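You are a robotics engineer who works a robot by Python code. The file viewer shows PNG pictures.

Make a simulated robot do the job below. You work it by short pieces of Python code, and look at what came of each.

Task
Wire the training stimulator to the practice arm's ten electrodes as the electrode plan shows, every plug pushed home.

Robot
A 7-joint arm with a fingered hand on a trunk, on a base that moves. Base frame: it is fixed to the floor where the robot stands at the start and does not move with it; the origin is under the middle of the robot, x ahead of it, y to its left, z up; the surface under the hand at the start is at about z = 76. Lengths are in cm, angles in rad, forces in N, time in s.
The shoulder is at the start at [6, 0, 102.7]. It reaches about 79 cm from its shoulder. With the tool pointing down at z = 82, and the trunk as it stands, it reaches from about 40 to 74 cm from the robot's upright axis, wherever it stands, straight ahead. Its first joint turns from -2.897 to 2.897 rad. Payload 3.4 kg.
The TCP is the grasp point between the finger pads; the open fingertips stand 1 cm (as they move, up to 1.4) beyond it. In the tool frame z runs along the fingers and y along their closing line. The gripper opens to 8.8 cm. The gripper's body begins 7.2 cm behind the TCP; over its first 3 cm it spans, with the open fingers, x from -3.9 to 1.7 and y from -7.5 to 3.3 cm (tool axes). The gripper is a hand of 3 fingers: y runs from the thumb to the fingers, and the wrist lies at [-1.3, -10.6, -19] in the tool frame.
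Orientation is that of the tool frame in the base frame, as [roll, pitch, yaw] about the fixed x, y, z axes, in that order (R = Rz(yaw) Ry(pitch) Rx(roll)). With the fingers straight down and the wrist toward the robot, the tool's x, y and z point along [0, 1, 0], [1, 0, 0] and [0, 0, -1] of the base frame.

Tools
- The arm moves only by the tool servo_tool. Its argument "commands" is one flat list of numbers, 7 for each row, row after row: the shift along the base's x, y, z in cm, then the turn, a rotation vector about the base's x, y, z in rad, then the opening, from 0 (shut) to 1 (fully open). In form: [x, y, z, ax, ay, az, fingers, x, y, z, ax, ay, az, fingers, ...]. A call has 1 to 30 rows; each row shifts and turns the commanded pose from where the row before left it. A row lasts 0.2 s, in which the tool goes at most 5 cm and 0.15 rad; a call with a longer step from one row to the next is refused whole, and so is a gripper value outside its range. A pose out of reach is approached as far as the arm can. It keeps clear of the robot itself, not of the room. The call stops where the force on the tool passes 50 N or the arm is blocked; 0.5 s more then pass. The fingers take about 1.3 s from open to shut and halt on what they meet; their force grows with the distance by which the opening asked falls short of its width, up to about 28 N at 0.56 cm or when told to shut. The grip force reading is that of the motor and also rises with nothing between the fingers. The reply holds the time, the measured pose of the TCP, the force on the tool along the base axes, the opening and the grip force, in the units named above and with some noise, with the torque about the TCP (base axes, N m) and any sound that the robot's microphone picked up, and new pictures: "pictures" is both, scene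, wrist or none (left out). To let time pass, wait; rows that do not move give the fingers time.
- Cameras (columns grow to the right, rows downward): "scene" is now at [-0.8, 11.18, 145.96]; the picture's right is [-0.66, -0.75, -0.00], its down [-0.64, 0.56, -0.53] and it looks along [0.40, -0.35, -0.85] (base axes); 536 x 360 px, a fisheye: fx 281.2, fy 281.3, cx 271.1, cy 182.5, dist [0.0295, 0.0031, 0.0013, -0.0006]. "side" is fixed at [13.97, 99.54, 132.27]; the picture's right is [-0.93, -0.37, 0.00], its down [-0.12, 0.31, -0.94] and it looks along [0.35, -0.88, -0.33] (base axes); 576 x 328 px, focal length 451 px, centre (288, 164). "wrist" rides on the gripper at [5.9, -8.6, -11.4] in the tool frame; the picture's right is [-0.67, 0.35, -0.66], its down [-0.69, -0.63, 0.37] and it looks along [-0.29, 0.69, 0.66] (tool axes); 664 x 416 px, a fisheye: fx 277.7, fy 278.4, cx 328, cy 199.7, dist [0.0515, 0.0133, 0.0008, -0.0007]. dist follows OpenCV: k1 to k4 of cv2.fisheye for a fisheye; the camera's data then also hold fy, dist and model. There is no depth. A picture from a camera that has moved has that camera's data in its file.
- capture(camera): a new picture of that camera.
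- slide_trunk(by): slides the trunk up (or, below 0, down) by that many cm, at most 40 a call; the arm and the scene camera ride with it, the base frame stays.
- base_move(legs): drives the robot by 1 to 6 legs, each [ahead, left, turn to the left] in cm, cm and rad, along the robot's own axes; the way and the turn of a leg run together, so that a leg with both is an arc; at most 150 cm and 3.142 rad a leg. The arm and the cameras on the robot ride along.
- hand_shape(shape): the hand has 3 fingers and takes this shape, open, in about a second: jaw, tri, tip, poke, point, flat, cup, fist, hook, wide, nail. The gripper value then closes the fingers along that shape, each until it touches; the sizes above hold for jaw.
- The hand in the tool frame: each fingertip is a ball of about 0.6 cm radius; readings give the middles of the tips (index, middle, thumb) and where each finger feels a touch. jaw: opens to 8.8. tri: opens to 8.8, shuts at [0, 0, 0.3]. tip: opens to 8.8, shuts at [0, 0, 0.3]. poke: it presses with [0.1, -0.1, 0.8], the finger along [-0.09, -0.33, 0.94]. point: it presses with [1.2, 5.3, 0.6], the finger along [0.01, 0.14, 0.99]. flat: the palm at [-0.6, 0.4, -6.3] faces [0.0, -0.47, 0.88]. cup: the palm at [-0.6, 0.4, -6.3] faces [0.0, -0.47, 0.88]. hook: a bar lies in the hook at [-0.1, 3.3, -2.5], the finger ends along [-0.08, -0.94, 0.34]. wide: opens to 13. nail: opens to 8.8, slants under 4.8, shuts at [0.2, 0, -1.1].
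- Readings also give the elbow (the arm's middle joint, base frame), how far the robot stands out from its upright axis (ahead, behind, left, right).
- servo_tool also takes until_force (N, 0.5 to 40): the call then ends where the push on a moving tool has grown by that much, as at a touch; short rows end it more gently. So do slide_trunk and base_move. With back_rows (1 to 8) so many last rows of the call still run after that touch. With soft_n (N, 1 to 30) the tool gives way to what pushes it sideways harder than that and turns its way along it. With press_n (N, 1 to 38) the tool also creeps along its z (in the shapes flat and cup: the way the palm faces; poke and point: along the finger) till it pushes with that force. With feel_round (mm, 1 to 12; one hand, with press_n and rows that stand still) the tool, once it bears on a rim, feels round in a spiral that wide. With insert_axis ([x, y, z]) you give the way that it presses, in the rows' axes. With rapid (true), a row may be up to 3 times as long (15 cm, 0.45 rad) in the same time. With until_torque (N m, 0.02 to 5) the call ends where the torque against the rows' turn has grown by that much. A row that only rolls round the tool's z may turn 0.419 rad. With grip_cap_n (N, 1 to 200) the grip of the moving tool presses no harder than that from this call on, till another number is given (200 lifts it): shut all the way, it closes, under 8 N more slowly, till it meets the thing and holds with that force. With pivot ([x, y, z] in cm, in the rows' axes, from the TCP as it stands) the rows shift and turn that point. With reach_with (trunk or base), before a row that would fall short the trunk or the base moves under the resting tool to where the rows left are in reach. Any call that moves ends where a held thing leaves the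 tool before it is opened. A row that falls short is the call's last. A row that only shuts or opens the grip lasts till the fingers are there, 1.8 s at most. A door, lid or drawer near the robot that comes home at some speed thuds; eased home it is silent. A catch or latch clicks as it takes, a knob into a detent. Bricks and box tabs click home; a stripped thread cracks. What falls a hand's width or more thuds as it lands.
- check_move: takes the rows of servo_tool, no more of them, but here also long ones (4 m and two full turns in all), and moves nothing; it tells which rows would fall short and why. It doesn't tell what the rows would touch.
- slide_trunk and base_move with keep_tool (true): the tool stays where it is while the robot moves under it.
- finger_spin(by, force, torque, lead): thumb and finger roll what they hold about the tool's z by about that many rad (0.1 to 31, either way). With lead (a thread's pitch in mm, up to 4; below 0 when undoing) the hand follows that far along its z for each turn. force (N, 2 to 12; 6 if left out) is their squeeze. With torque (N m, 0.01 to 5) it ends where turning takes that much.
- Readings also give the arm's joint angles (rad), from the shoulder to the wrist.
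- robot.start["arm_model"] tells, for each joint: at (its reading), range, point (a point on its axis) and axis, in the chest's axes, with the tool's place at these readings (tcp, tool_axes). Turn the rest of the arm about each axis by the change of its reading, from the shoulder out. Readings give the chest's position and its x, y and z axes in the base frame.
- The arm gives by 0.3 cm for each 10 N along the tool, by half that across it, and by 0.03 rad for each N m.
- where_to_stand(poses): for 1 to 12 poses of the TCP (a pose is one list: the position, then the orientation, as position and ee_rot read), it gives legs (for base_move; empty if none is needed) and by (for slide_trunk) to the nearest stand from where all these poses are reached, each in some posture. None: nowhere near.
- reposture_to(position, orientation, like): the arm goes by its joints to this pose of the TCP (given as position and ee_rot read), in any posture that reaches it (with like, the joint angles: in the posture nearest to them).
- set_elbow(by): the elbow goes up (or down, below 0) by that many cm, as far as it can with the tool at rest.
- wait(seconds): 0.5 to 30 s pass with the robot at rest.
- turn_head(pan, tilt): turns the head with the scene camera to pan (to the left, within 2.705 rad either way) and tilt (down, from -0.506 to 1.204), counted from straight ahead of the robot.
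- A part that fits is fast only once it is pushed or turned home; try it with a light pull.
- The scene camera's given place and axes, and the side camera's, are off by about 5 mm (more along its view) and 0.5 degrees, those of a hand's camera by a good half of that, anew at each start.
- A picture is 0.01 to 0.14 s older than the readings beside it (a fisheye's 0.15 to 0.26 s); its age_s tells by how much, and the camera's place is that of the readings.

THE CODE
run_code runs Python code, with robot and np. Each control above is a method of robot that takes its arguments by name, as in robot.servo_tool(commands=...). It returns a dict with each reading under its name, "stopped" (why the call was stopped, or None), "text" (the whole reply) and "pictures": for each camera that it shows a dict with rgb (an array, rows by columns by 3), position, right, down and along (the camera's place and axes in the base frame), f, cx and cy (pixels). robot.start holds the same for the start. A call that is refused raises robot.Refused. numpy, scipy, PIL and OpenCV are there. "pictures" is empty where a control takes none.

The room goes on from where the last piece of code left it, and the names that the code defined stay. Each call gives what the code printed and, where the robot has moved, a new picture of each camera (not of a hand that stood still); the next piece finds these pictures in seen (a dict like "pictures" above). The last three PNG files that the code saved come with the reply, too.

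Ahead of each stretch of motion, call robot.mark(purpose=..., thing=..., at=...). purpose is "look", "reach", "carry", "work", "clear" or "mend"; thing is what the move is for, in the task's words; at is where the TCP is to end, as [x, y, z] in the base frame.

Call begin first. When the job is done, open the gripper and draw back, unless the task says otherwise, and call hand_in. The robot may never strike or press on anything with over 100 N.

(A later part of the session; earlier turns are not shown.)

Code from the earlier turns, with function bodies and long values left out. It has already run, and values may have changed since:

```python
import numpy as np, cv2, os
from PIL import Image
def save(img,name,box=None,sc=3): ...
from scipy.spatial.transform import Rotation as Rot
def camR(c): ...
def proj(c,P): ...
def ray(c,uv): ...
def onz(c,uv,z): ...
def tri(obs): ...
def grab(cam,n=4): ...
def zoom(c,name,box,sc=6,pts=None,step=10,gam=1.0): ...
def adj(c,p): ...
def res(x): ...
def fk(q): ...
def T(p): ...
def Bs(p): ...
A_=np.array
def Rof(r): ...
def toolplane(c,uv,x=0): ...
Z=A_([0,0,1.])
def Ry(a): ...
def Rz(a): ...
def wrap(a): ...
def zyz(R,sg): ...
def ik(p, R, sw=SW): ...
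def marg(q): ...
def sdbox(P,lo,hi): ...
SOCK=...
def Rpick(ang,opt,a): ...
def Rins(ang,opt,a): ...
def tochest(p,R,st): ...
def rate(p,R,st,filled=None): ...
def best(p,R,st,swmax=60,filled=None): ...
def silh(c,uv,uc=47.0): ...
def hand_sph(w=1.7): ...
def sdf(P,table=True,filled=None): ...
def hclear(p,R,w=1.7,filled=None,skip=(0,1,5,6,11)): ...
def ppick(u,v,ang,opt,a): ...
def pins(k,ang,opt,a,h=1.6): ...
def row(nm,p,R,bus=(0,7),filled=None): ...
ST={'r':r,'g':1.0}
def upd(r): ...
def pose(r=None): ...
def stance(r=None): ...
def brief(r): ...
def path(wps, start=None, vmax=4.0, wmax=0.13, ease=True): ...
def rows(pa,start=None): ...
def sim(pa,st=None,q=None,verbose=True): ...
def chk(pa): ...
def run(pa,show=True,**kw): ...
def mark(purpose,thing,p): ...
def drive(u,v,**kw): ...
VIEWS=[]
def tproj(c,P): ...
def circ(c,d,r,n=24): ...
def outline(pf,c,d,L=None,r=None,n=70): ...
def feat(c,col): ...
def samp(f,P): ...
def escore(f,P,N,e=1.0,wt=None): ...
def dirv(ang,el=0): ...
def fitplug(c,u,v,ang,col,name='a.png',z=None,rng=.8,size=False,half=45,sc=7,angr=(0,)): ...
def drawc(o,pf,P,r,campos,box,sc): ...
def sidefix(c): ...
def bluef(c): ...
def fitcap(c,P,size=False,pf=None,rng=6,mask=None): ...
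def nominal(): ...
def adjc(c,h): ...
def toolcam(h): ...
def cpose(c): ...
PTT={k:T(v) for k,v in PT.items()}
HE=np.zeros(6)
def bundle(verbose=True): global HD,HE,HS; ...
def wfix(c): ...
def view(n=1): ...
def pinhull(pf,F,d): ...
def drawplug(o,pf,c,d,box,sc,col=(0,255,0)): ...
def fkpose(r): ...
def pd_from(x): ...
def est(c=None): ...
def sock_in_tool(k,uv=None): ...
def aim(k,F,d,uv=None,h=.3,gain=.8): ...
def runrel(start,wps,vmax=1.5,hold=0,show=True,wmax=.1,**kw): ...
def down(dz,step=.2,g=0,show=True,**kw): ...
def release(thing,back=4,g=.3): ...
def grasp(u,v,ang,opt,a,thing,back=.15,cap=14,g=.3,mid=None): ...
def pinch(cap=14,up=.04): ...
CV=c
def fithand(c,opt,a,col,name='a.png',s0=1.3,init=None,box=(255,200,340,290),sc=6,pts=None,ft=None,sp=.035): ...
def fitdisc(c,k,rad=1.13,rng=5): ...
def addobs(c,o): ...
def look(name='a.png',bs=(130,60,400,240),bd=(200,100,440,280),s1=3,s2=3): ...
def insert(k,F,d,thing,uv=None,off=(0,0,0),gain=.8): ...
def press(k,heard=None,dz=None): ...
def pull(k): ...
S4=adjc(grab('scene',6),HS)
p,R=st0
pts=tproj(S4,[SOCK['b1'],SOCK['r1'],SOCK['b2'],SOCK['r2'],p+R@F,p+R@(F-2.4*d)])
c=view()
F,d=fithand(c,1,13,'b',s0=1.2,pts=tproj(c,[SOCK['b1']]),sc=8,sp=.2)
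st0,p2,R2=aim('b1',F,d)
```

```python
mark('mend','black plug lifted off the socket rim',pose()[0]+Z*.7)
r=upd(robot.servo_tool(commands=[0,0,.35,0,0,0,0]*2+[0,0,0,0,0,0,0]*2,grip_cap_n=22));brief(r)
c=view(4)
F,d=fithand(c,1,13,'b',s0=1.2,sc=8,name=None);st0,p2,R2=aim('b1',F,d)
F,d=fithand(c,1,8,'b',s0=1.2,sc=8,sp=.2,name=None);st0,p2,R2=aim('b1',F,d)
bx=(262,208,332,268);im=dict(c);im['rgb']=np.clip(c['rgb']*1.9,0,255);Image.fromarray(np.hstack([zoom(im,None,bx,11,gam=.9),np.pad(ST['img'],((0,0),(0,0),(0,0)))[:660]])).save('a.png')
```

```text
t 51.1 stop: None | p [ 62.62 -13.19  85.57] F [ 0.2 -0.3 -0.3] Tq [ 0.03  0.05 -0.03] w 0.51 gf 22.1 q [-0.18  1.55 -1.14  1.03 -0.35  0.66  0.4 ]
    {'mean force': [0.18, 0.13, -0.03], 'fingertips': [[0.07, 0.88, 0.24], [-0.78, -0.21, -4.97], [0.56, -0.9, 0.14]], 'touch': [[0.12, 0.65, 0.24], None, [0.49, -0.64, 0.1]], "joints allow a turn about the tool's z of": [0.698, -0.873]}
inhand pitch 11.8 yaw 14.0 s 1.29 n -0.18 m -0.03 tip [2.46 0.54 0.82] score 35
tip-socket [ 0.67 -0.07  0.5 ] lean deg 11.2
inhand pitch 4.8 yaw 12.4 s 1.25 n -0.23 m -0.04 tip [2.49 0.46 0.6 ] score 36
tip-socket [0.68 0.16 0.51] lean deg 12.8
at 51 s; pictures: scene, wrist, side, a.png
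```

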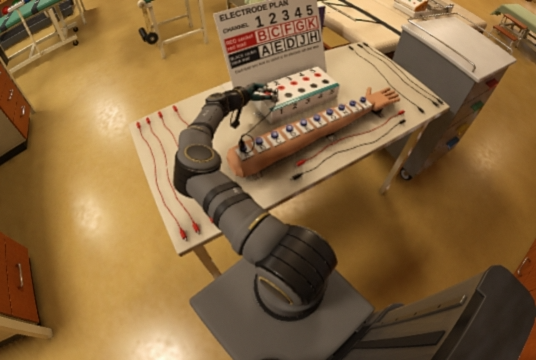

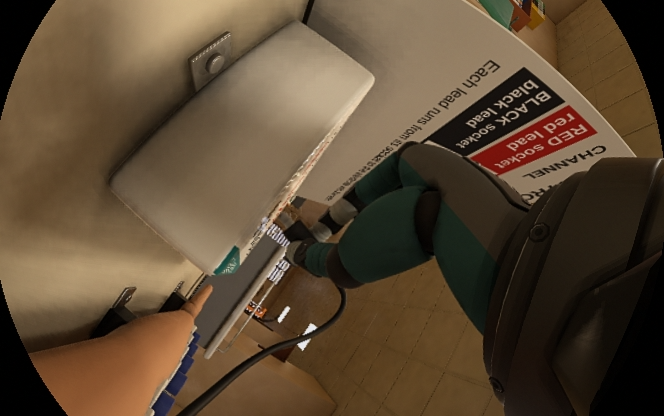

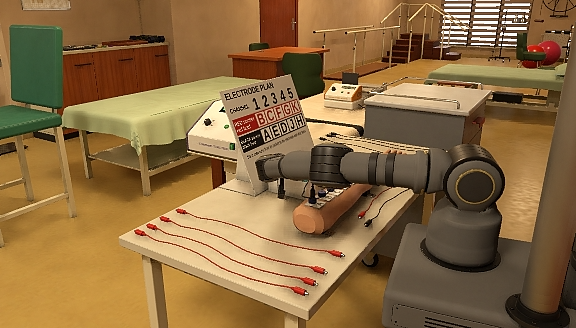

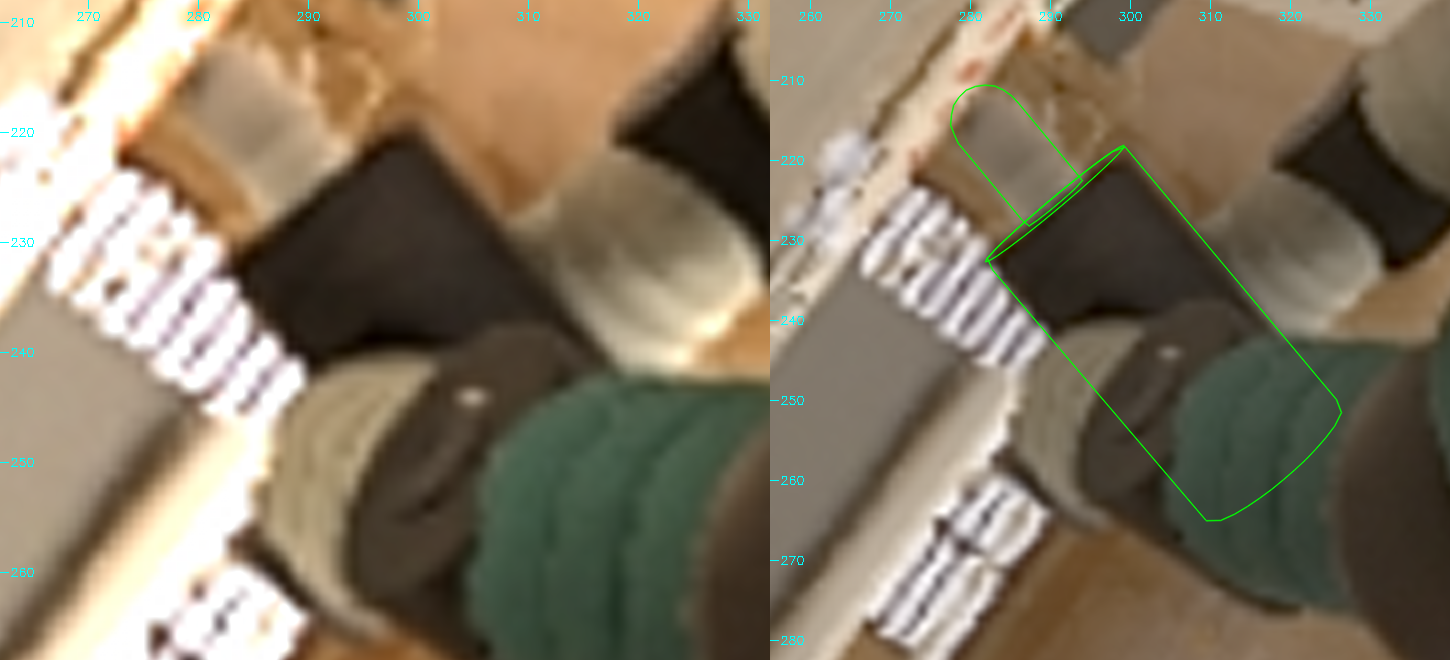

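```python
def hover(k,F,d,gain=.5,h=.4,uv=None,off=(0,0,0)):
    st0,p2,R2=aim(k,F,d,uv=uv,gain=gain,h=h);print('clear at home',hclear(p2-Z*(h+1),R2))
    return runrel(st0,[(p2+A_(off),R2,0)],vmax=.8,hold=1,show=False)
F,d=fithand(c,1,8,'b',s0=1.25,sp=.06,name=None)
mark('work','black plug into black socket 1',pose()[0]-Z*1.5)
r=hover('b1',F,d,gain=.3);brief(r)
c=view(2);F,d=fithand(c,1,8,'b',s0=1.25,sp=.06,sc=8,pts=tproj(c,[SOCK['b1']]));st0,p2,R2=aim('b1',F,d)
```

```text
inhand pitch 6.7 yaw 13.6 s 1.27 n -0.23 m -0.04 tip [2.49 0.52 0.67] score 36
tip-socket [0.71 0.07 0.5 ] lean deg 12.7
clear at home (np.float64(0.5), 7)
t 52.0 stop: None | p [ 62.   -13.13  85.55] F [ 0.5  0.3 -0.4] Tq [ 0.03 -0.    0.01] w 0.5 gf 21.8 q [-0.18  1.54 -1.13  1.05 -0.36  0.66  0.35]
    {'fingertips': [[0.15, 0.85, 0.38], [-0.78, -0.21, -4.97], [0.42, -0.97, 0.18]], 'touch': [[0.1, 0.65, 0.34], None, [0.28, -0.68, 0.18]], "joints allow a turn about the tool's z of": [0.698, -0.873]}
inhand pitch 6.9 yaw 10.8 s 1.22 n -0.10 m 0.00 tip [2.44 0.39 0.65] score 43
tip-socket [-0.14  0.09  0.56] lean deg 6.9
at 52 s; pictures: scene, wrist, side, a.png
```

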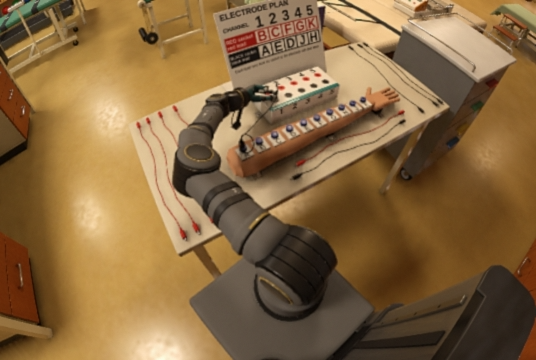

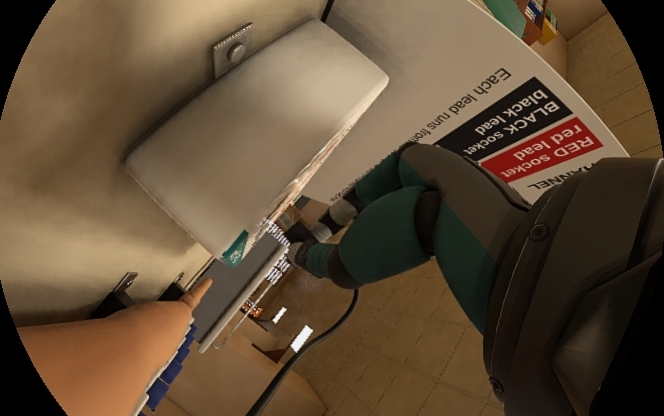

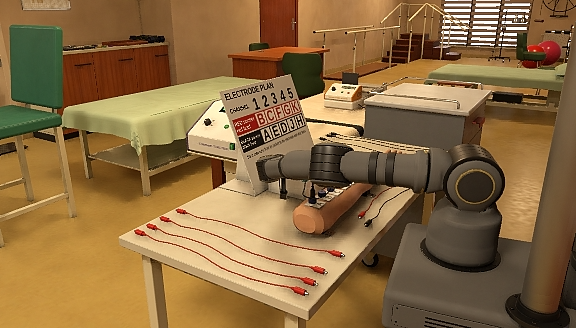

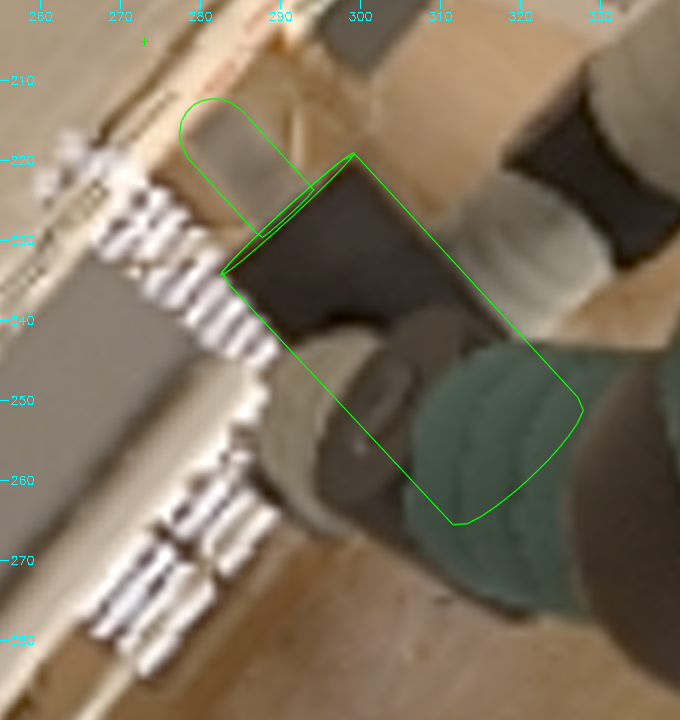

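```python
def insert(k,F,d,thing,uv=None,off=(0,0,0),gain=.3):
    st0,p2,R2=aim(k,F,d,uv=uv,gain=max(gain,1e-4));p2=p2+A_(off);mark('work',thing,p2-Z*1.3)
    dw=R2@d;ST['recentre']=A_([dw[0],dw[1],0])*2.0;z0=p2[2]-.3;ST['z0']=z0
    pa=path([(p2,R2,0)],start=st0,vmax=.6,wmax=.08,ease=False);pa+=[(p2-Z*.22*i,R2,0) for i in range(1,7)]
    r=upd(robot.servo_tool(commands=rows(pa,st0).ravel().tolist(),until_force=3))
    dep=z0-est()[0][2];print('stage1 depth %.2f'%dep,'F',T(r['wrist_force']).round(1),r.get('heard'),'stopped' if r['stopped'] else '', 'xy err',(est()[0]-p2)[:2].round(2),'tips',r['fingertips'][0],r['fingertips'][2])
    if dep<.22 and not r.get('heard'): print('ON RIM?');return False
    return press(k,r.get('heard'))
def press(k,heard=None,dz=None):
    z0=ST['z0'];dep=z0-est()[0][2];dz=dz or max(.3,1.4-dep);n=int(np.ceil(dz/.15));rc=Bs(ST.pop('recentre',np.zeros(3)));cm=[]
    for i in range(n): cm+=list(rc*(1/min(n,3) if i<3 else 0)+A_([0,0,-dz/n]))+[0,0,0,0]
    r=upd(robot.servo_tool(commands=cm,until_force=14));heard=r.get('heard') or heard;dep=z0-est()[0][2]
    print('stage2 depth %.2f'%dep,'F',T(r['wrist_force']).round(1),'heard',heard,'stopped' if r['stopped'] else '')
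    if not heard: return False
    return pull(k)
ok=insert('b1',F,d,'black plug into black socket 1',gain=0)
c=view();zoom(c,'a.png',(250,195,340,295),5,gam=.65,pts=tproj(c,[SOCK['b1']]))
```

```text
tip-socket [-0.14  0.09  0.56] lean deg 6.9
stage1 depth 0.53 F [-1.8  0.2  5.2] None stopped xy err [-0.1   0.01] tips [0.13, 0.6, 0.26] [-0.26, -1.21, 0.21]
stage2 depth 0.92 F [ 1.3 -0.3 14.4] heard None
at 56 s; pictures: scene, wrist, side, a.png
```

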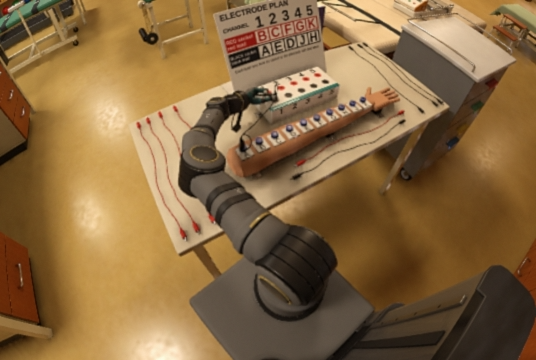

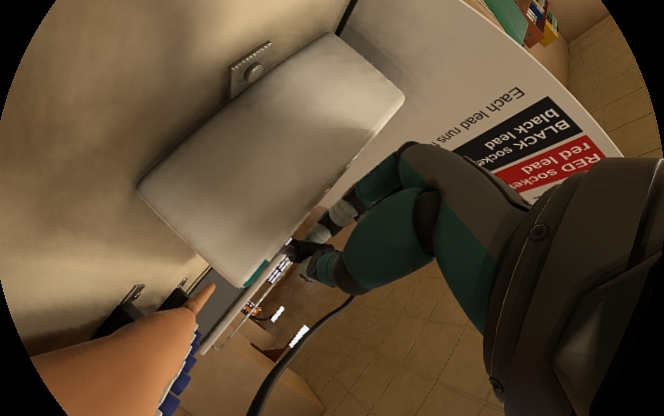

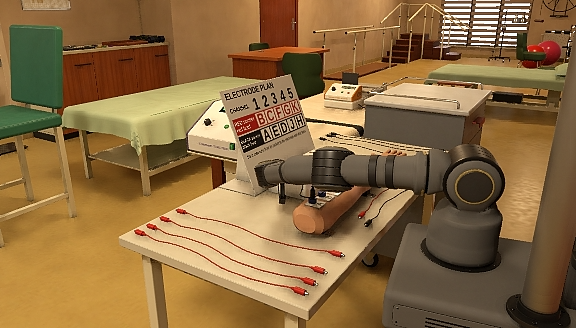

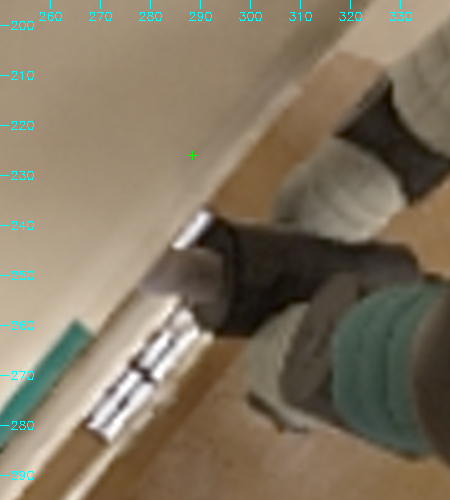

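```python
brief(ST['r'])
mark('mend','black plug lifted off the stimulator',pose()[0]+Z*2)
r=upd(robot.servo_tool(commands=[0,0,.5,0,0,0,0]*2+[0,0,.8,0,0,0,0]*2+[0,0,0,0,0,0,0]*2,grip_cap_n=12));brief(r)
c=view(3)
F,d=fithand(c,1,6,'b',s0=1.2,sc=8,sp=.2,box=(235,175,340,290),pts=tproj(c,[SOCK['b1'],SOCK['r1'],SOCK['b2']]));st0,p2,R2=aim('b1',F,d)
```

```text
t 56.1 stop: None | p [ 62.46 -13.2   84.05] F [ 1.3 -0.3 14.4] Tq [0.   0.16 0.  ] w 0.44 gf 21.7 q [-0.14  1.59 -1.12  0.97 -0.36  0.7   0.36]
    {'fingertips': [[0.08, 0.67, 0.29], [-0.78, -0.21, -4.97], [-0.62, -1.11, 0.2]], 'touch': [[0.01, 0.45, 0.26], None, [-0.35, -0.77, 0.17]], "joints allow a turn about the tool's z of": [0.698, -0.698]}
t 58.0 stop: None | p [ 62.46 -13.29  85.93] F [0.6 0.5 0. ] Tq [0.02 0.02 0.01] w 0.64 gf 11.9 q [-0.16  1.53 -1.12  1.02 -0.36  0.68  0.33]
    {'mean force': [0.27, 0.01, -0.13], 'fingertips': [[0.12, 0.91, 0.41], [-0.78, -0.21, -4.97], [0.71, -0.91, 0.2]], 'touch': [[0.22, 0.64, 0.36], None, [0.66, -0.69, 0.17]], "joints allow a turn about the tool's z of": [0.698, -0.873]}
inhand pitch -2.5 yaw 19.3 s 1.24 n -0.04 m -0.01 tip [2.54 0.76 0.25] score 38
tip-socket [0.68 0.19 0.9 ] lean deg 19.1
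at 58 s; pictures: scene, wrist, side, a.png
```

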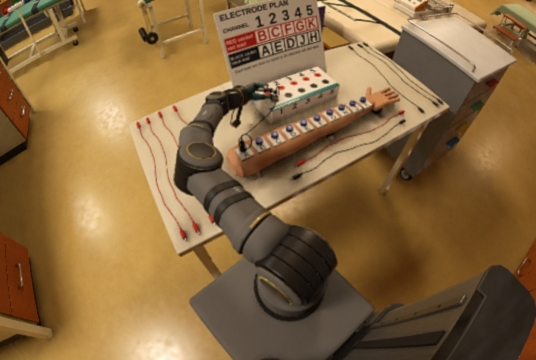

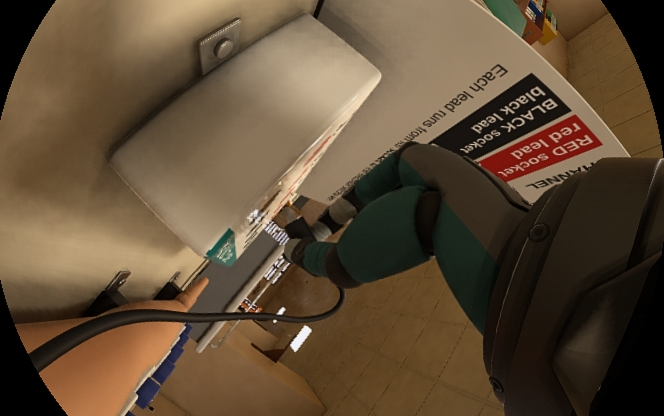

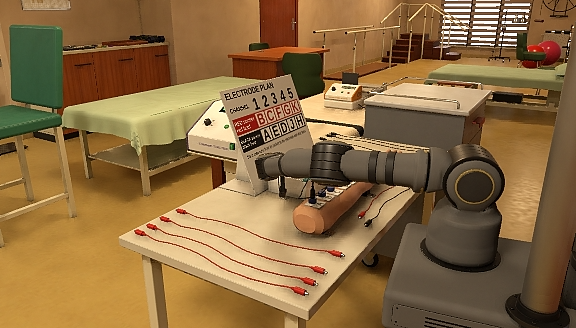

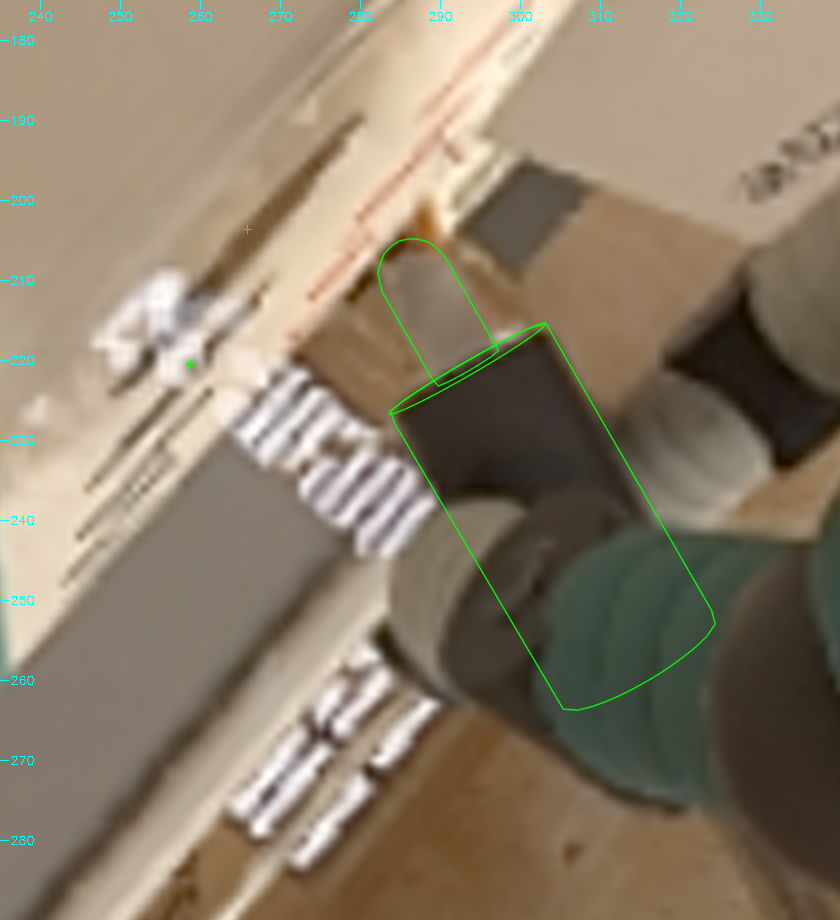

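```python
for i in range(4):
    r=upd(robot.wait(seconds=.7));print(r['t'],r['fingertips'],r['grip_width'],r['grasp_force'])
c=view(2)
F,d=fithand(c,1,3,'b',s0=1.2,sc=8,sp=.2,box=(235,175,340,290),pts=tproj(c,[SOCK['b1'],SOCK['r1'],SOCK['b2']]));st0,p2,R2=aim('b1',F,d)
```

```text
59.0 [[0.12, 0.91, 0.41], [-0.78, -0.21, -4.97], [0.33, -1.01, 0.3]] 0.58 12.2
59.7 [[0.12, 0.91, 0.41], [-0.78, -0.21, -4.97], [0.09, -1.0, 0.37]] 0.58 12.1
60.4 [[0.12, 0.91, 0.41], [-0.78, -0.21, -4.97], [0.09, -1.0, 0.37]] 0.58 12.4
61.1 [[0.12, 0.91, 0.41], [-0.78, -0.21, -4.97], [0.09, -1.0, 0.37]] 0.58 11.9
inhand pitch 12.6 yaw 5.5 s 1.14 n -0.09 m -0.03 tip [2.16 0.16 0.94] score 36
tip-socket [-0.13 -0.29  1.17] lean deg 1.1
at 61 s; pictures: scene, wrist, side, a.png
```

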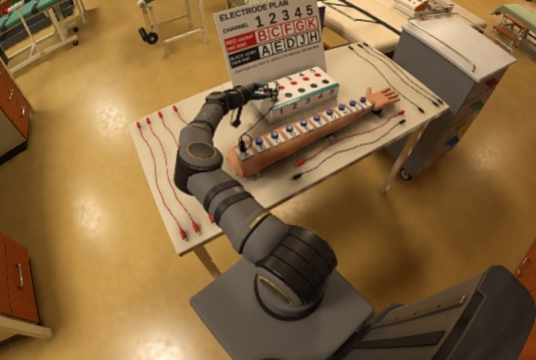

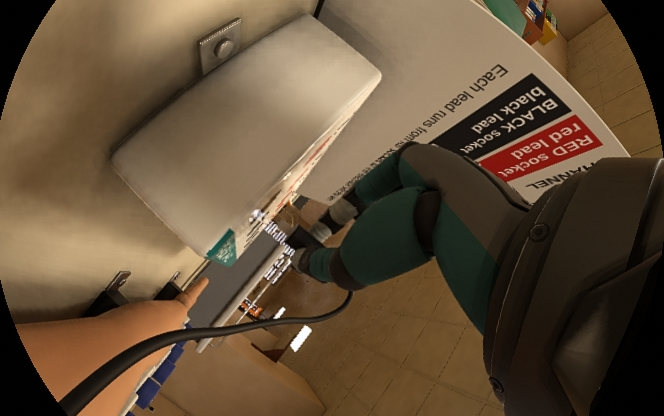

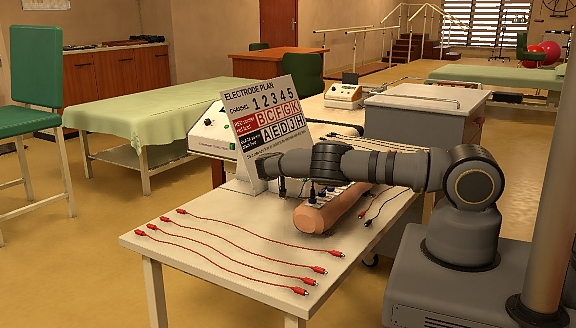

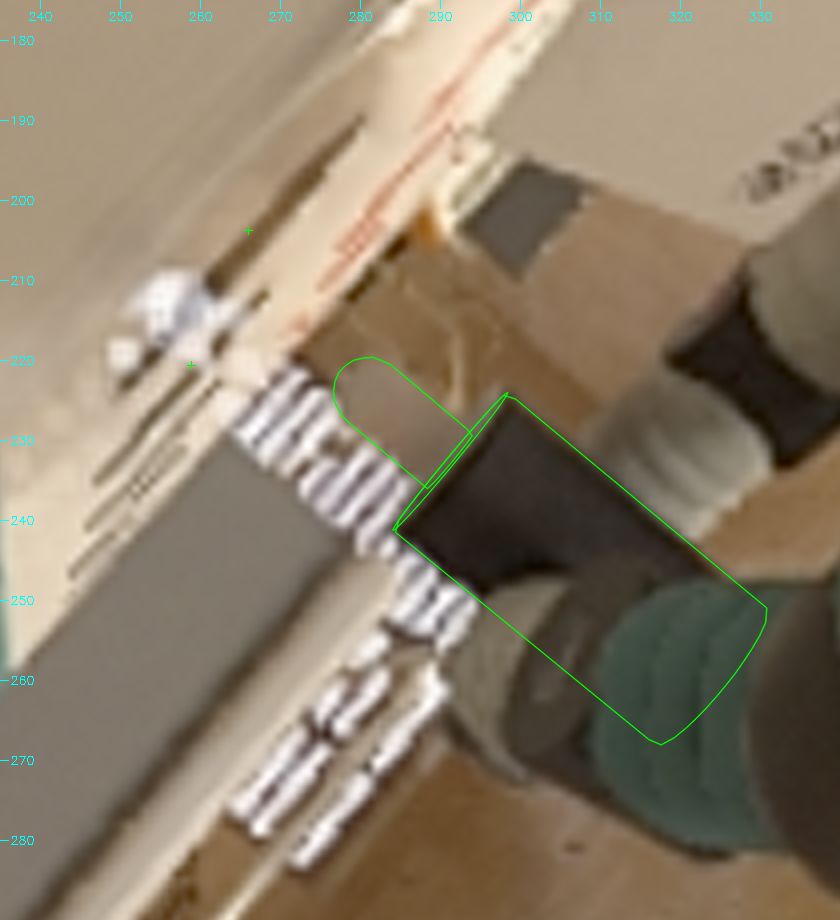

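```python
c=view(12)
bx=(268,212,318,262);im=dict(c);im['rgb']=np.clip(c['rgb']*2.2,0,255);outs=[zoom(im,None,bx,9,gam=1.1)]
for a_ in(2,8,14):
    F,d=fithand(c,1,a_,'b',s0=1.2,sp=.005,name=None);st0,p2,R2=aim('b1',F,d)
    o=zoom(im,None,bx,9,gam=1.1);drawplug(o,lambda P:proj(toolcam(HE),P),F-d*1.2,d,bx,9);outs.append(o)
Image.fromarray(np.vstack([np.hstack(outs[:2]),np.hstack(outs[2:])])).save('a.png')
S4=adjc(grab('scene',12),HS);p,R=st0;F,d=fithand(c,1,8,'b',s0=1.2,sp=.005,name=None)
pts=tproj(S4,[SOCK['b1'],SOCK['r1'],SOCK['b2'],SOCK['r2'],p+R@(F+d),p+R@F,p+R@(F-2.4*d),p+R@(F-3.4*d)]);zoom(S4,'b.png',(260,78,295,108),22,pts=pts,step=5,gam=.6)
```

```text
inhand pitch 2.0 yaw -1.6 s 1.12 n -0.08 m -0.04 tip [ 2.22 -0.11  0.54] score 35
tip-socket [-0.23  0.18  1.23] lean deg 12.1
inhand pitch 8.0 yaw 2.9 s 1.10 n -0.09 m -0.04 tip [2.17 0.05 0.77] score 36
tip-socket [-0.16 -0.1   1.21] lean deg 4.6
inhand pitch 14.0 yaw 6.3 s 1.15 n -0.09 m -0.03 tip [2.16 0.19 0.99] score 37
tip-socket [-0.12 -0.35  1.17] lean deg 2.5
inhand pitch 8.0 yaw 2.9 s 1.10 n -0.09 m -0.04 tip [2.17 0.05 0.77] score 36
at 61 s; pictures: a.png, b.png
```

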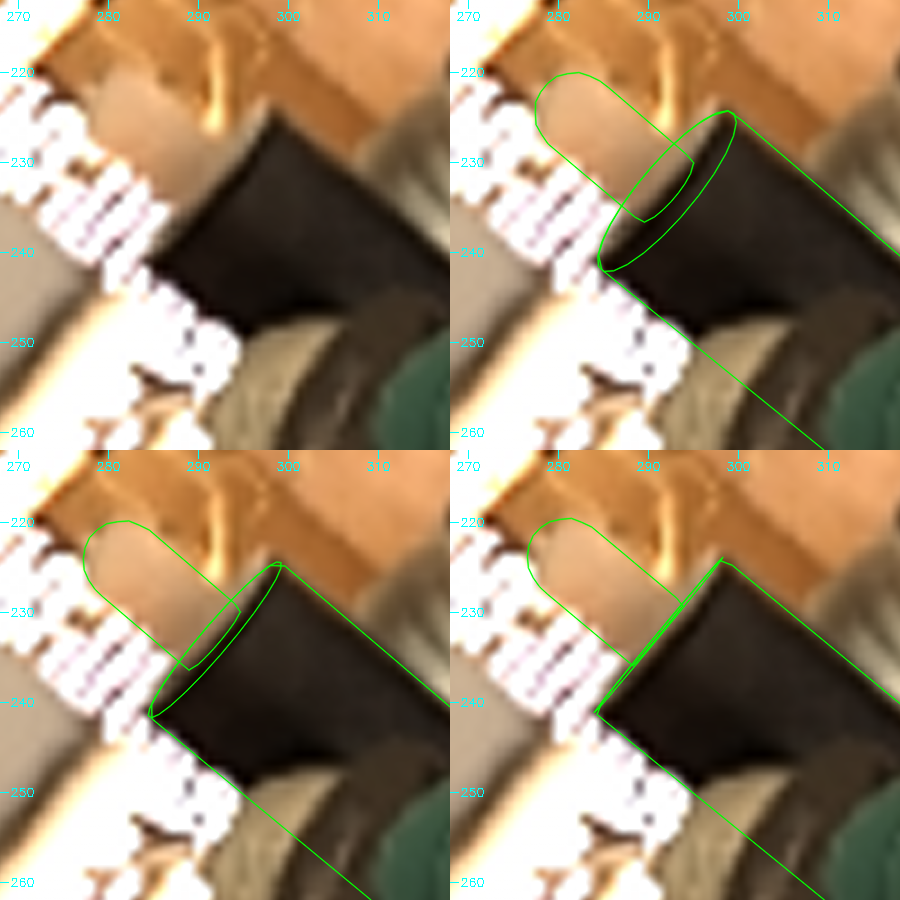

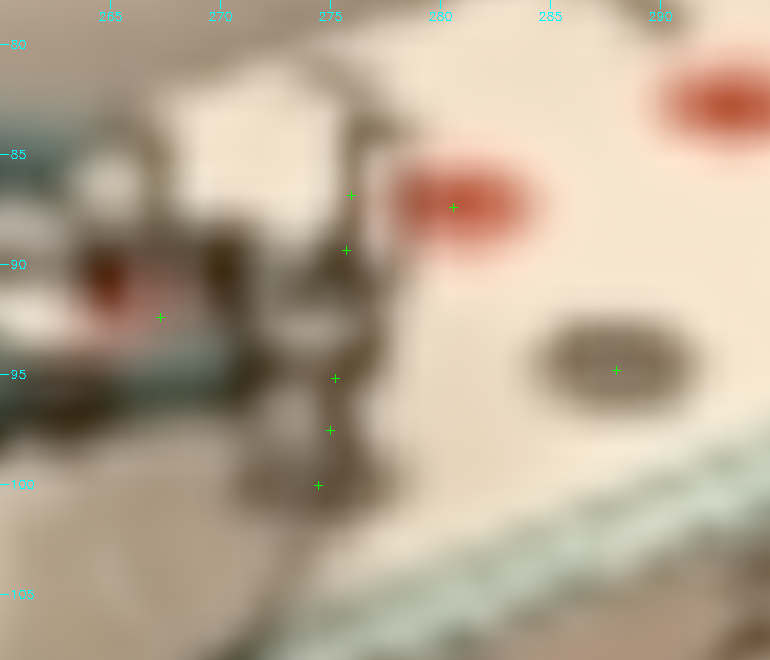

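```python
def stage1(k,F,d,thing,uv=None,off=(0,0,0),gain=.3,uf=2.5):
    st0,p2,R2=aim(k,F,d,uv=uv,gain=max(gain,1e-4),h=.35);p2=p2+A_(off);mark('work',thing,p2-Z*1.35)
    dw=R2@d;ST['recentre']=A_([dw[0],dw[1],0])*1.5;z0=p2[2]-.35;ST['z0']=z0;f0=A_(ST['r']['fingertips'])
    pa=path([(p2,R2,0)],start=st0,vmax=.6,wmax=.08,ease=False);pa+=[(p2-Z*.19*i,R2,0) for i in range(1,6)]
    r=upd(robot.servo_tool(commands=rows(pa,st0).ravel().tolist(),until_force=uf))
    dep=z0-est()[0][2];print('stage1 depth %.2f'%dep,'F',T(r['wrist_force']).round(1),r.get('heard'),'stopped' if r['stopped'] else '', 'xy err',(est()[0]-p2)[:2].round(2),'tip shift',(A_(r['fingertips'])-f0)[[0,2]].round(2).tolist())
    return dep
F,d=fithand(c,1,6.5,'b',s0=1.2,sp=.005,name=None)
dep=stage1('b1',F,d,'black plug into black socket 1',gain=.4)
c=view(2);F2,d2=fithand(c,1,6.5,'b',s0=1.15,sp=.03,pts=tproj(c,[SOCK['b1']]));_=aim('b1',F2,d2)
```

```text
inhand pitch 6.5 yaw 1.7 s 1.10 n -0.09 m -0.03 tip [2.18 0.01 0.72] score 36
tip-socket [-0.18 -0.03  1.21] lean deg 6.5
stage1 depth -0.01 F [ 0.8 -1.2  1.1] None stopped xy err [0.1  0.11] tip shift [[-0.09, 0.03, -0.01], [-0.2, -0.02, -0.11]]
inhand pitch 6.3 yaw -8.2 s 1.14 n -0.10 m -0.01 tip [ 2.06 -0.33  0.66] score 27
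tip-socket [-0.2   0.25  0.15] lean deg 12.8
at 63 s; pictures: scene, wrist, side, a.png
```

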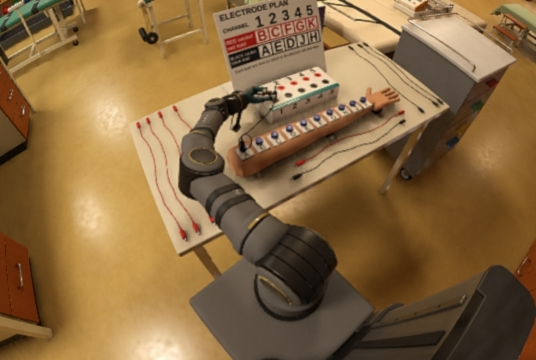

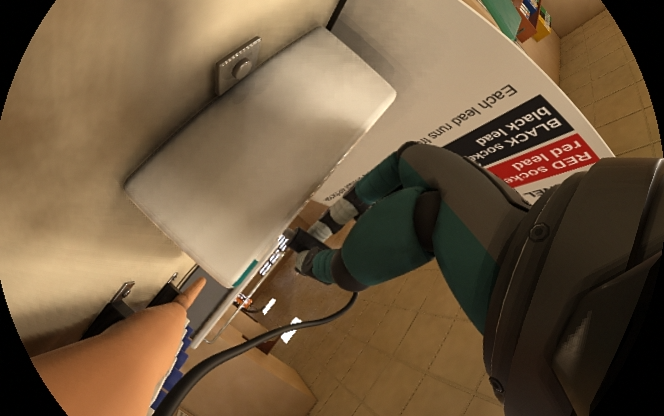

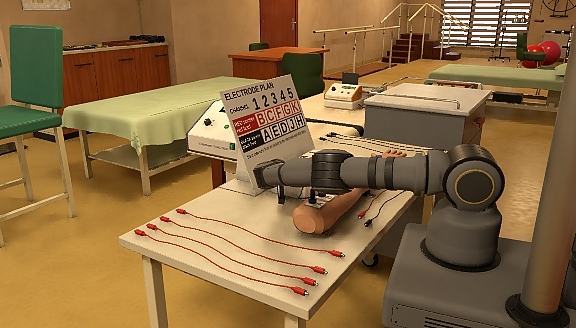

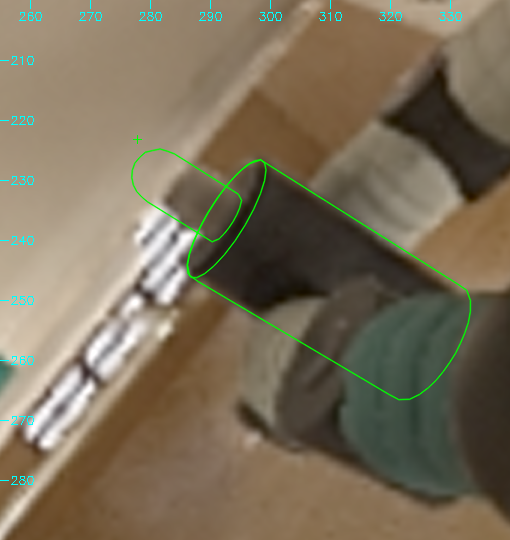

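```python
def est_of(v):
    r=v['r'];a=pose(r);f=fkpose(r);b=cpose(v);return np.mean([a[0],f[0]+A_([-.13,0,.03]),b[0]],0),Rot.from_matrix(A_([a[1],f[1],b[1]])).mean().as_matrix()
for i,v in enumerate(VIEWS):
    t=v['r']['t']
    if 24<t<29:
        p,R=est_of(v);ft=A_(v['r']['fingertips']);g=(ft[0]+ft[2])/2
        print(i,t,'pinch - socket A',(p+R@g-SOCK['A']).round(2),'F',v['r']['wrist_force'],'toolz',R[:,2].round(2))
    if t>45:
        p,R=est_of(v);ft=A_(v['r']['fingertips']);g=(ft[0]+ft[2])/2
        print(i,t,'pinch - socket b1',(p+R@g-SOCK['b1']).round(2),'F',v['r']['wrist_force'],'toolz',R[:,2].round(2))
v=[v for v in VIEWS if abs(v['r']['t']-61.1)<.05][-1];cw=wfix(v)
corn=[PTT['tfl'],PTT['tbl'],A_([*PTT['tfl'][:2],76.05]),A_([*PTT['tbl'][:2],76.05]),SOCK['b1'],SOCK['r1']];print(A_(corn))
zoom(cw,'a.png',(90,0,400,290),4,pts=tproj(cw,corn),step=20)
S4b=adjc(grab('scene',12),HS);p,R=est(VIEWS[-1]);pts=tproj(S4b,[SOCK['b1'],SOCK['r1'],SOCK['b2'],SOCK['r2'],p+R@(F2+d2),p+R@F2,p+R@(F2-2.4*d2)]);zoom(S4b,'b.png',(260,82,295,108),20,pts=pts,step=5,gam=.6)
```

```text
11 24.3 pinch - socket A [-0.02  0.13  2.02] F [-0.4, 0.7, 0.5] toolz [-0.31 -0.95  0.09]
12 25.9 pinch - socket A [-0.1   0.11  1.33] F [0.5, 0.5, 8.3] toolz [-0.31 -0.95  0.09]
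13 27.9 pinch - socket A [-0.07  0.17  1.38] F [-0.3, 0.4, 1.1] toolz [-0.31 -0.95  0.09]
17 45.7 pinch - socket b1 [-0.25 -0.13  3.2 ] F [1.1, -0.1, -1.1] toolz [-0.37 -0.9  -0.22]
18 48.0 pinch - socket b1 [0.11 0.21 2.32] F [0.8, -0.3, 1.6] toolz [-0.38 -0.89 -0.23]
19 50.0 pinch - socket b1 [0.15 0.03 2.21] F [-0.6, -0.6, 0.4] toolz [-0.38 -0.9  -0.23]
20 51.1 pinch - socket b1 [0.31 0.2  2.75] F [0.1, -0.3, -0.3] toolz [-0.38 -0.9  -0.23]
21 52.0 pinch - socket b1 [-0.38  0.1   2.78] F [0.5, 0.2, -0.4] toolz [-0.39 -0.9  -0.2 ]
22 56.1 pinch - socket b1 [-0.18  0.07  1.88] F [1.2, -0.5, 14.4] toolz [-0.39 -0.9  -0.19]
23 58.0 pinch - socket b1 [ 0.   -0.05  3.03] F [0.7, 0.4, 0.0] toolz [-0.39 -0.9  -0.2 ]
24 61.1 pinch - socket b1 [-0.07 -0.17  3.31] F [0.1, -0.8, -0.3] toolz [-0.39 -0.9  -0.2 ]
25 61.1 pinch - socket b1 [-0.07 -0.17  3.31] F [0.1, -0.8, -0.3] toolz [-0.39 -0.9  -0.2 ]
26 63.1 pinch - socket b1 [0.2  0.07 2.25] F [0.6, -1.3, 1.1] toolz [-0.39 -0.91 -0.16]
[[ 58.317  -9.647  82.108]
 [ 71.668  -9.526  82.379]
 [ 58.317  -9.647  76.05 ]
 [ 71.668  -9.526  76.05 ]
 [ 62.276 -13.399  82.434]
 [ 67.075 -13.416  82.434]]
at 63 s; pictures: a.png, b.png
```

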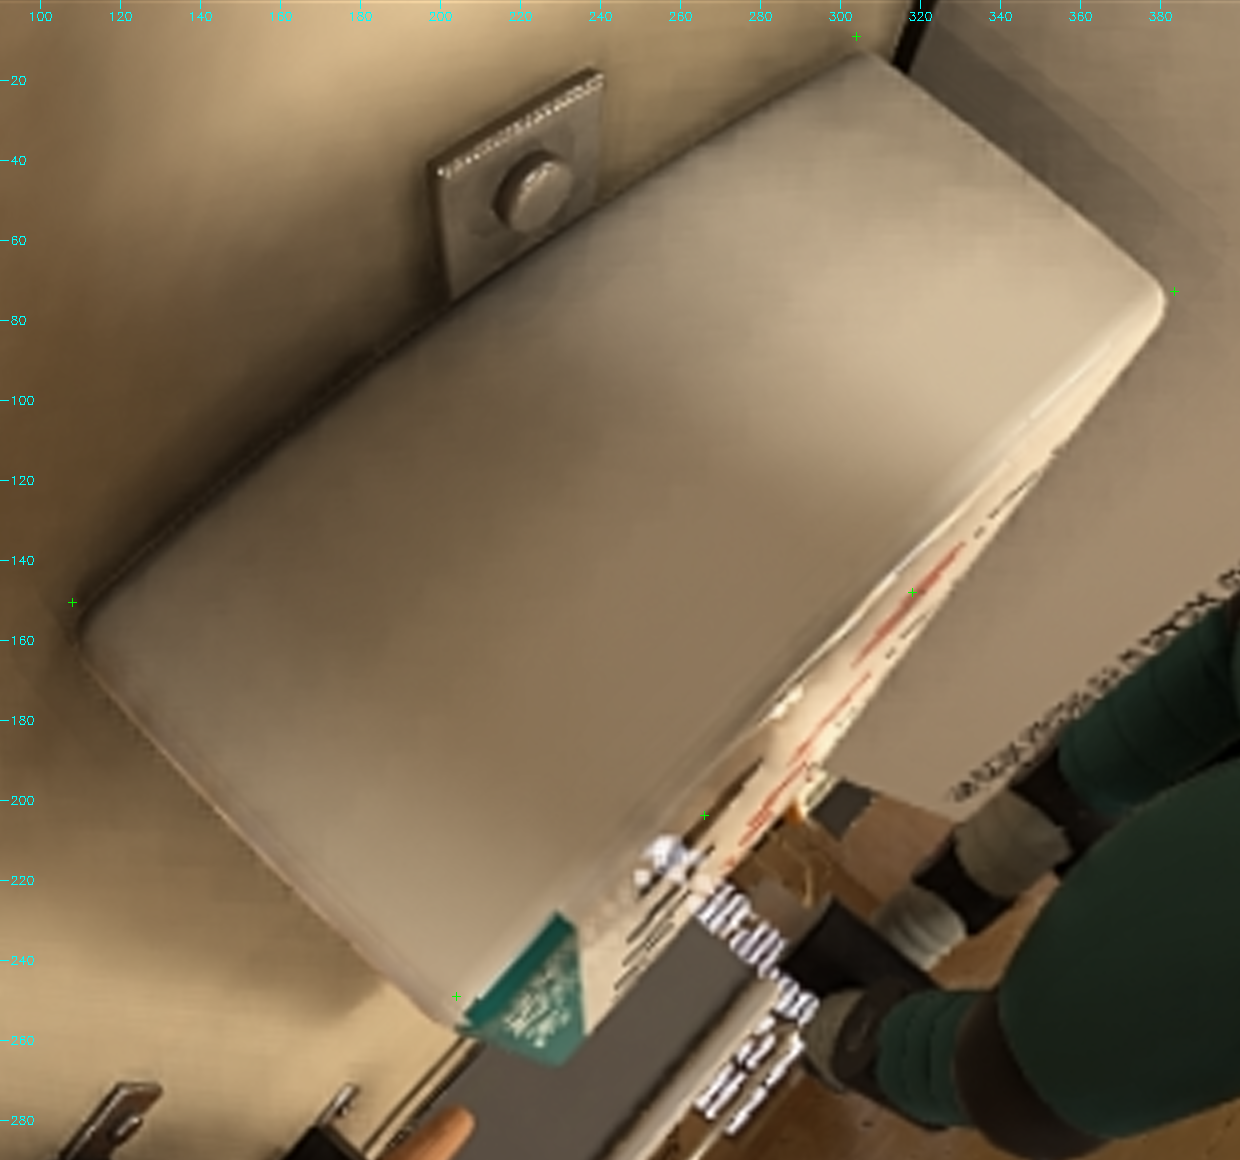

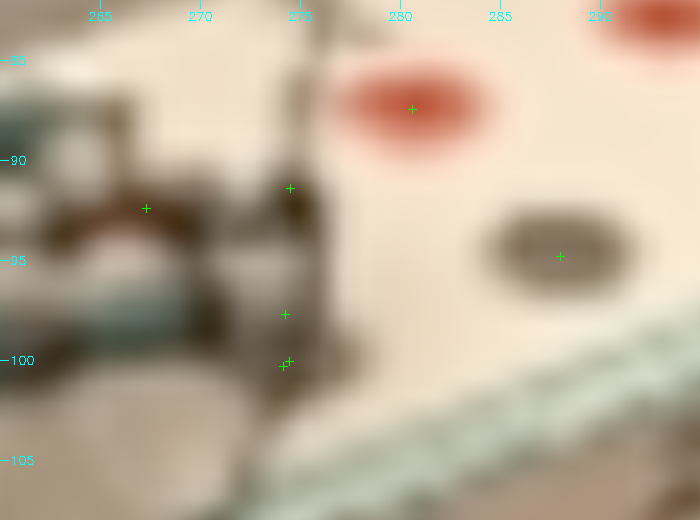

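```python
def settle(n=6,dt=.5):
    for i in range(n):
        f0=A_(ST['r']['fingertips']);r=upd(robot.wait(seconds=dt));f=A_(r['fingertips'])
        if np.abs(f-f0)[[0,2]].max()<.02 and (i>0 or np.abs(f[0]-f[2])[[0]].max()<.15):break
    print('settled after',i+1,f[0],f[2])
mark('mend','black plug lifted off the socket rim',pose()[0]+Z*.6)
r=upd(robot.servo_tool(commands=[0,0,.3,0,0,0,0]*2));settle()
c=view(8)
def fit3(c,opt,aa,col,k,bx=(268,212,318,262),s0=1.2,gain=2.2):
    im=dict(c);im['rgb']=np.clip(c['rgb']*gain,0,255);outs=[zoom(im,None,bx,8,gam=1.1)]
    for a_ in aa:
        F,d=fithand(c,opt,a_,col,s0=s0,sp=.005,name=None);aim(k,F,d)
        o=zoom(im,None,bx,8,gam=1.1);drawplug(o,lambda P:proj(toolcam(HE),P),F-d*1.2,d,bx,8);outs.append(o)
    Image.fromarray(np.vstack([np.hstack(outs[:2]),np.hstack(outs[2:])])).save('a.png')
fit3(c,1,(0,5,10),'b','b1')
```

```text
settled after 4 [0.31 0.88 0.43] [-0.06 -0.96  0.32]
inhand pitch 0.0 yaw -10.9 s 1.22 n -0.14 m -0.04 tip [ 2.3  -0.46  0.52] score 37
tip-socket [-0.37  0.53  0.51] lean deg 17.8
inhand pitch 5.0 yaw -8.3 s 1.24 n -0.13 m -0.03 tip [ 2.32 -0.37  0.7 ] score 37
tip-socket [-0.35  0.33  0.45] lean deg 13.4
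inhand pitch 10.0 yaw -6.1 s 1.24 n -0.14 m -0.02 tip [ 2.29 -0.27  0.9 ] score 37
tip-socket [-0.33  0.11  0.45] lean deg 10.4
at 66 s; pictures: scene, wrist, side, a.png
```

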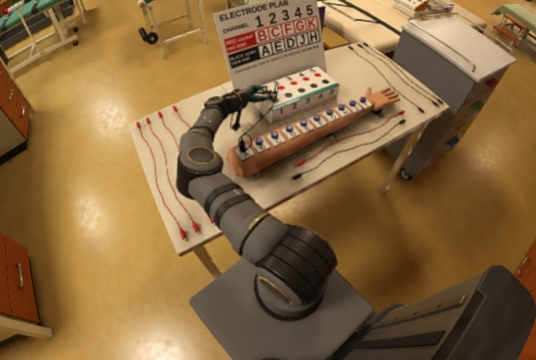

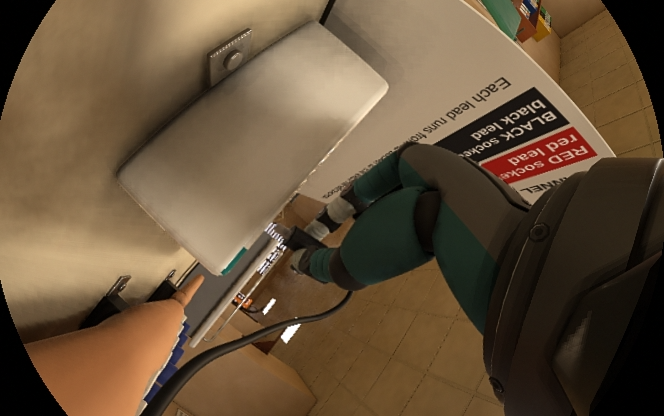

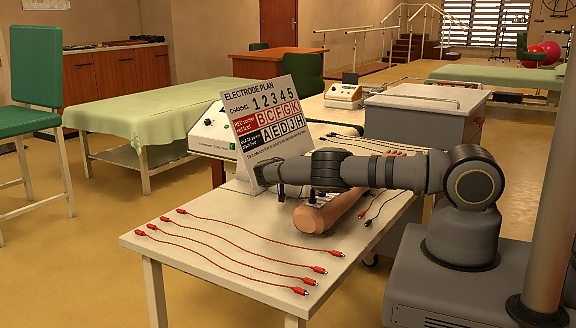

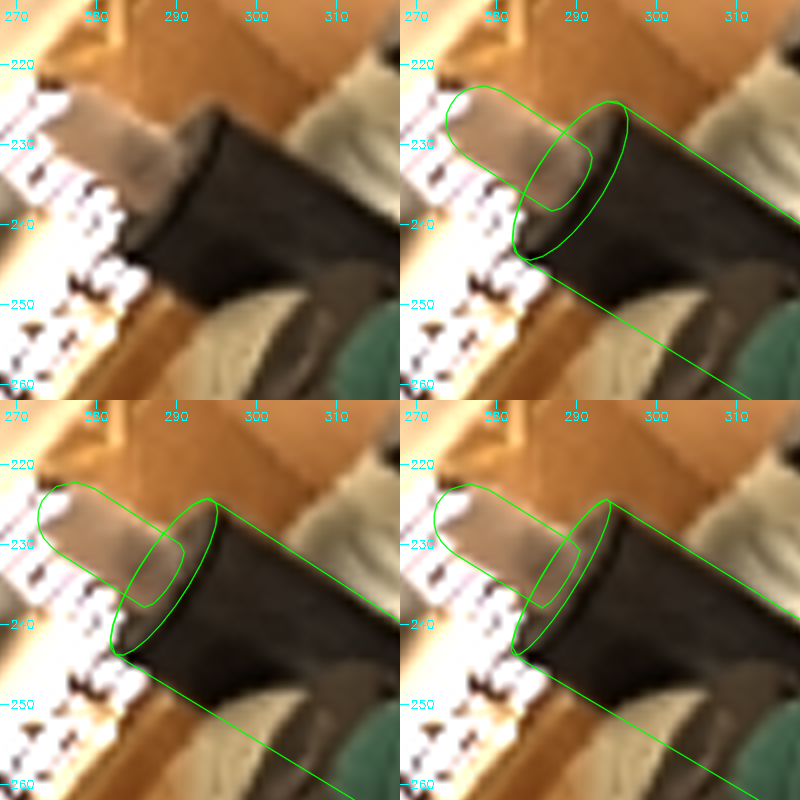

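```python
F,d=fithand(c,1,4.5,'b',s0=1.2,sp=.005,name=None)
mark('work','black plug into black socket 1',pose()[0]-Z*1.5)
r=hover('b1',F,d,gain=.4,h=.35,off=(-.05,-.15,0))
c=view(4);F,d=fithand(c,1,4.5,'b',s0=1.2,sp=.005,name='a.png',pts=tproj(c,[SOCK['b1']]));_=aim('b1',F,d);print(ST['r']['fingertips'])
```

```text
inhand pitch 4.5 yaw -8.4 s 1.24 n -0.13 m -0.03 tip [ 2.32 -0.37  0.68] score 37
tip-socket [-0.34  0.35  0.46] lean deg 13.6
clear at home (np.float64(0.5), 7)
inhand pitch 4.5 yaw -9.6 s 0.96 n -0.08 m -0.02 tip [ 2.17 -0.43  0.6 ] score 29
tip-socket [-0.07 -0.02  0.57] lean deg 9.5
[[0.31, 0.88, 0.43], [-0.78, -0.21, -4.97], [0.19, -1.11, 0.3]]
at 67 s; pictures: scene, wrist, side, a.png
```

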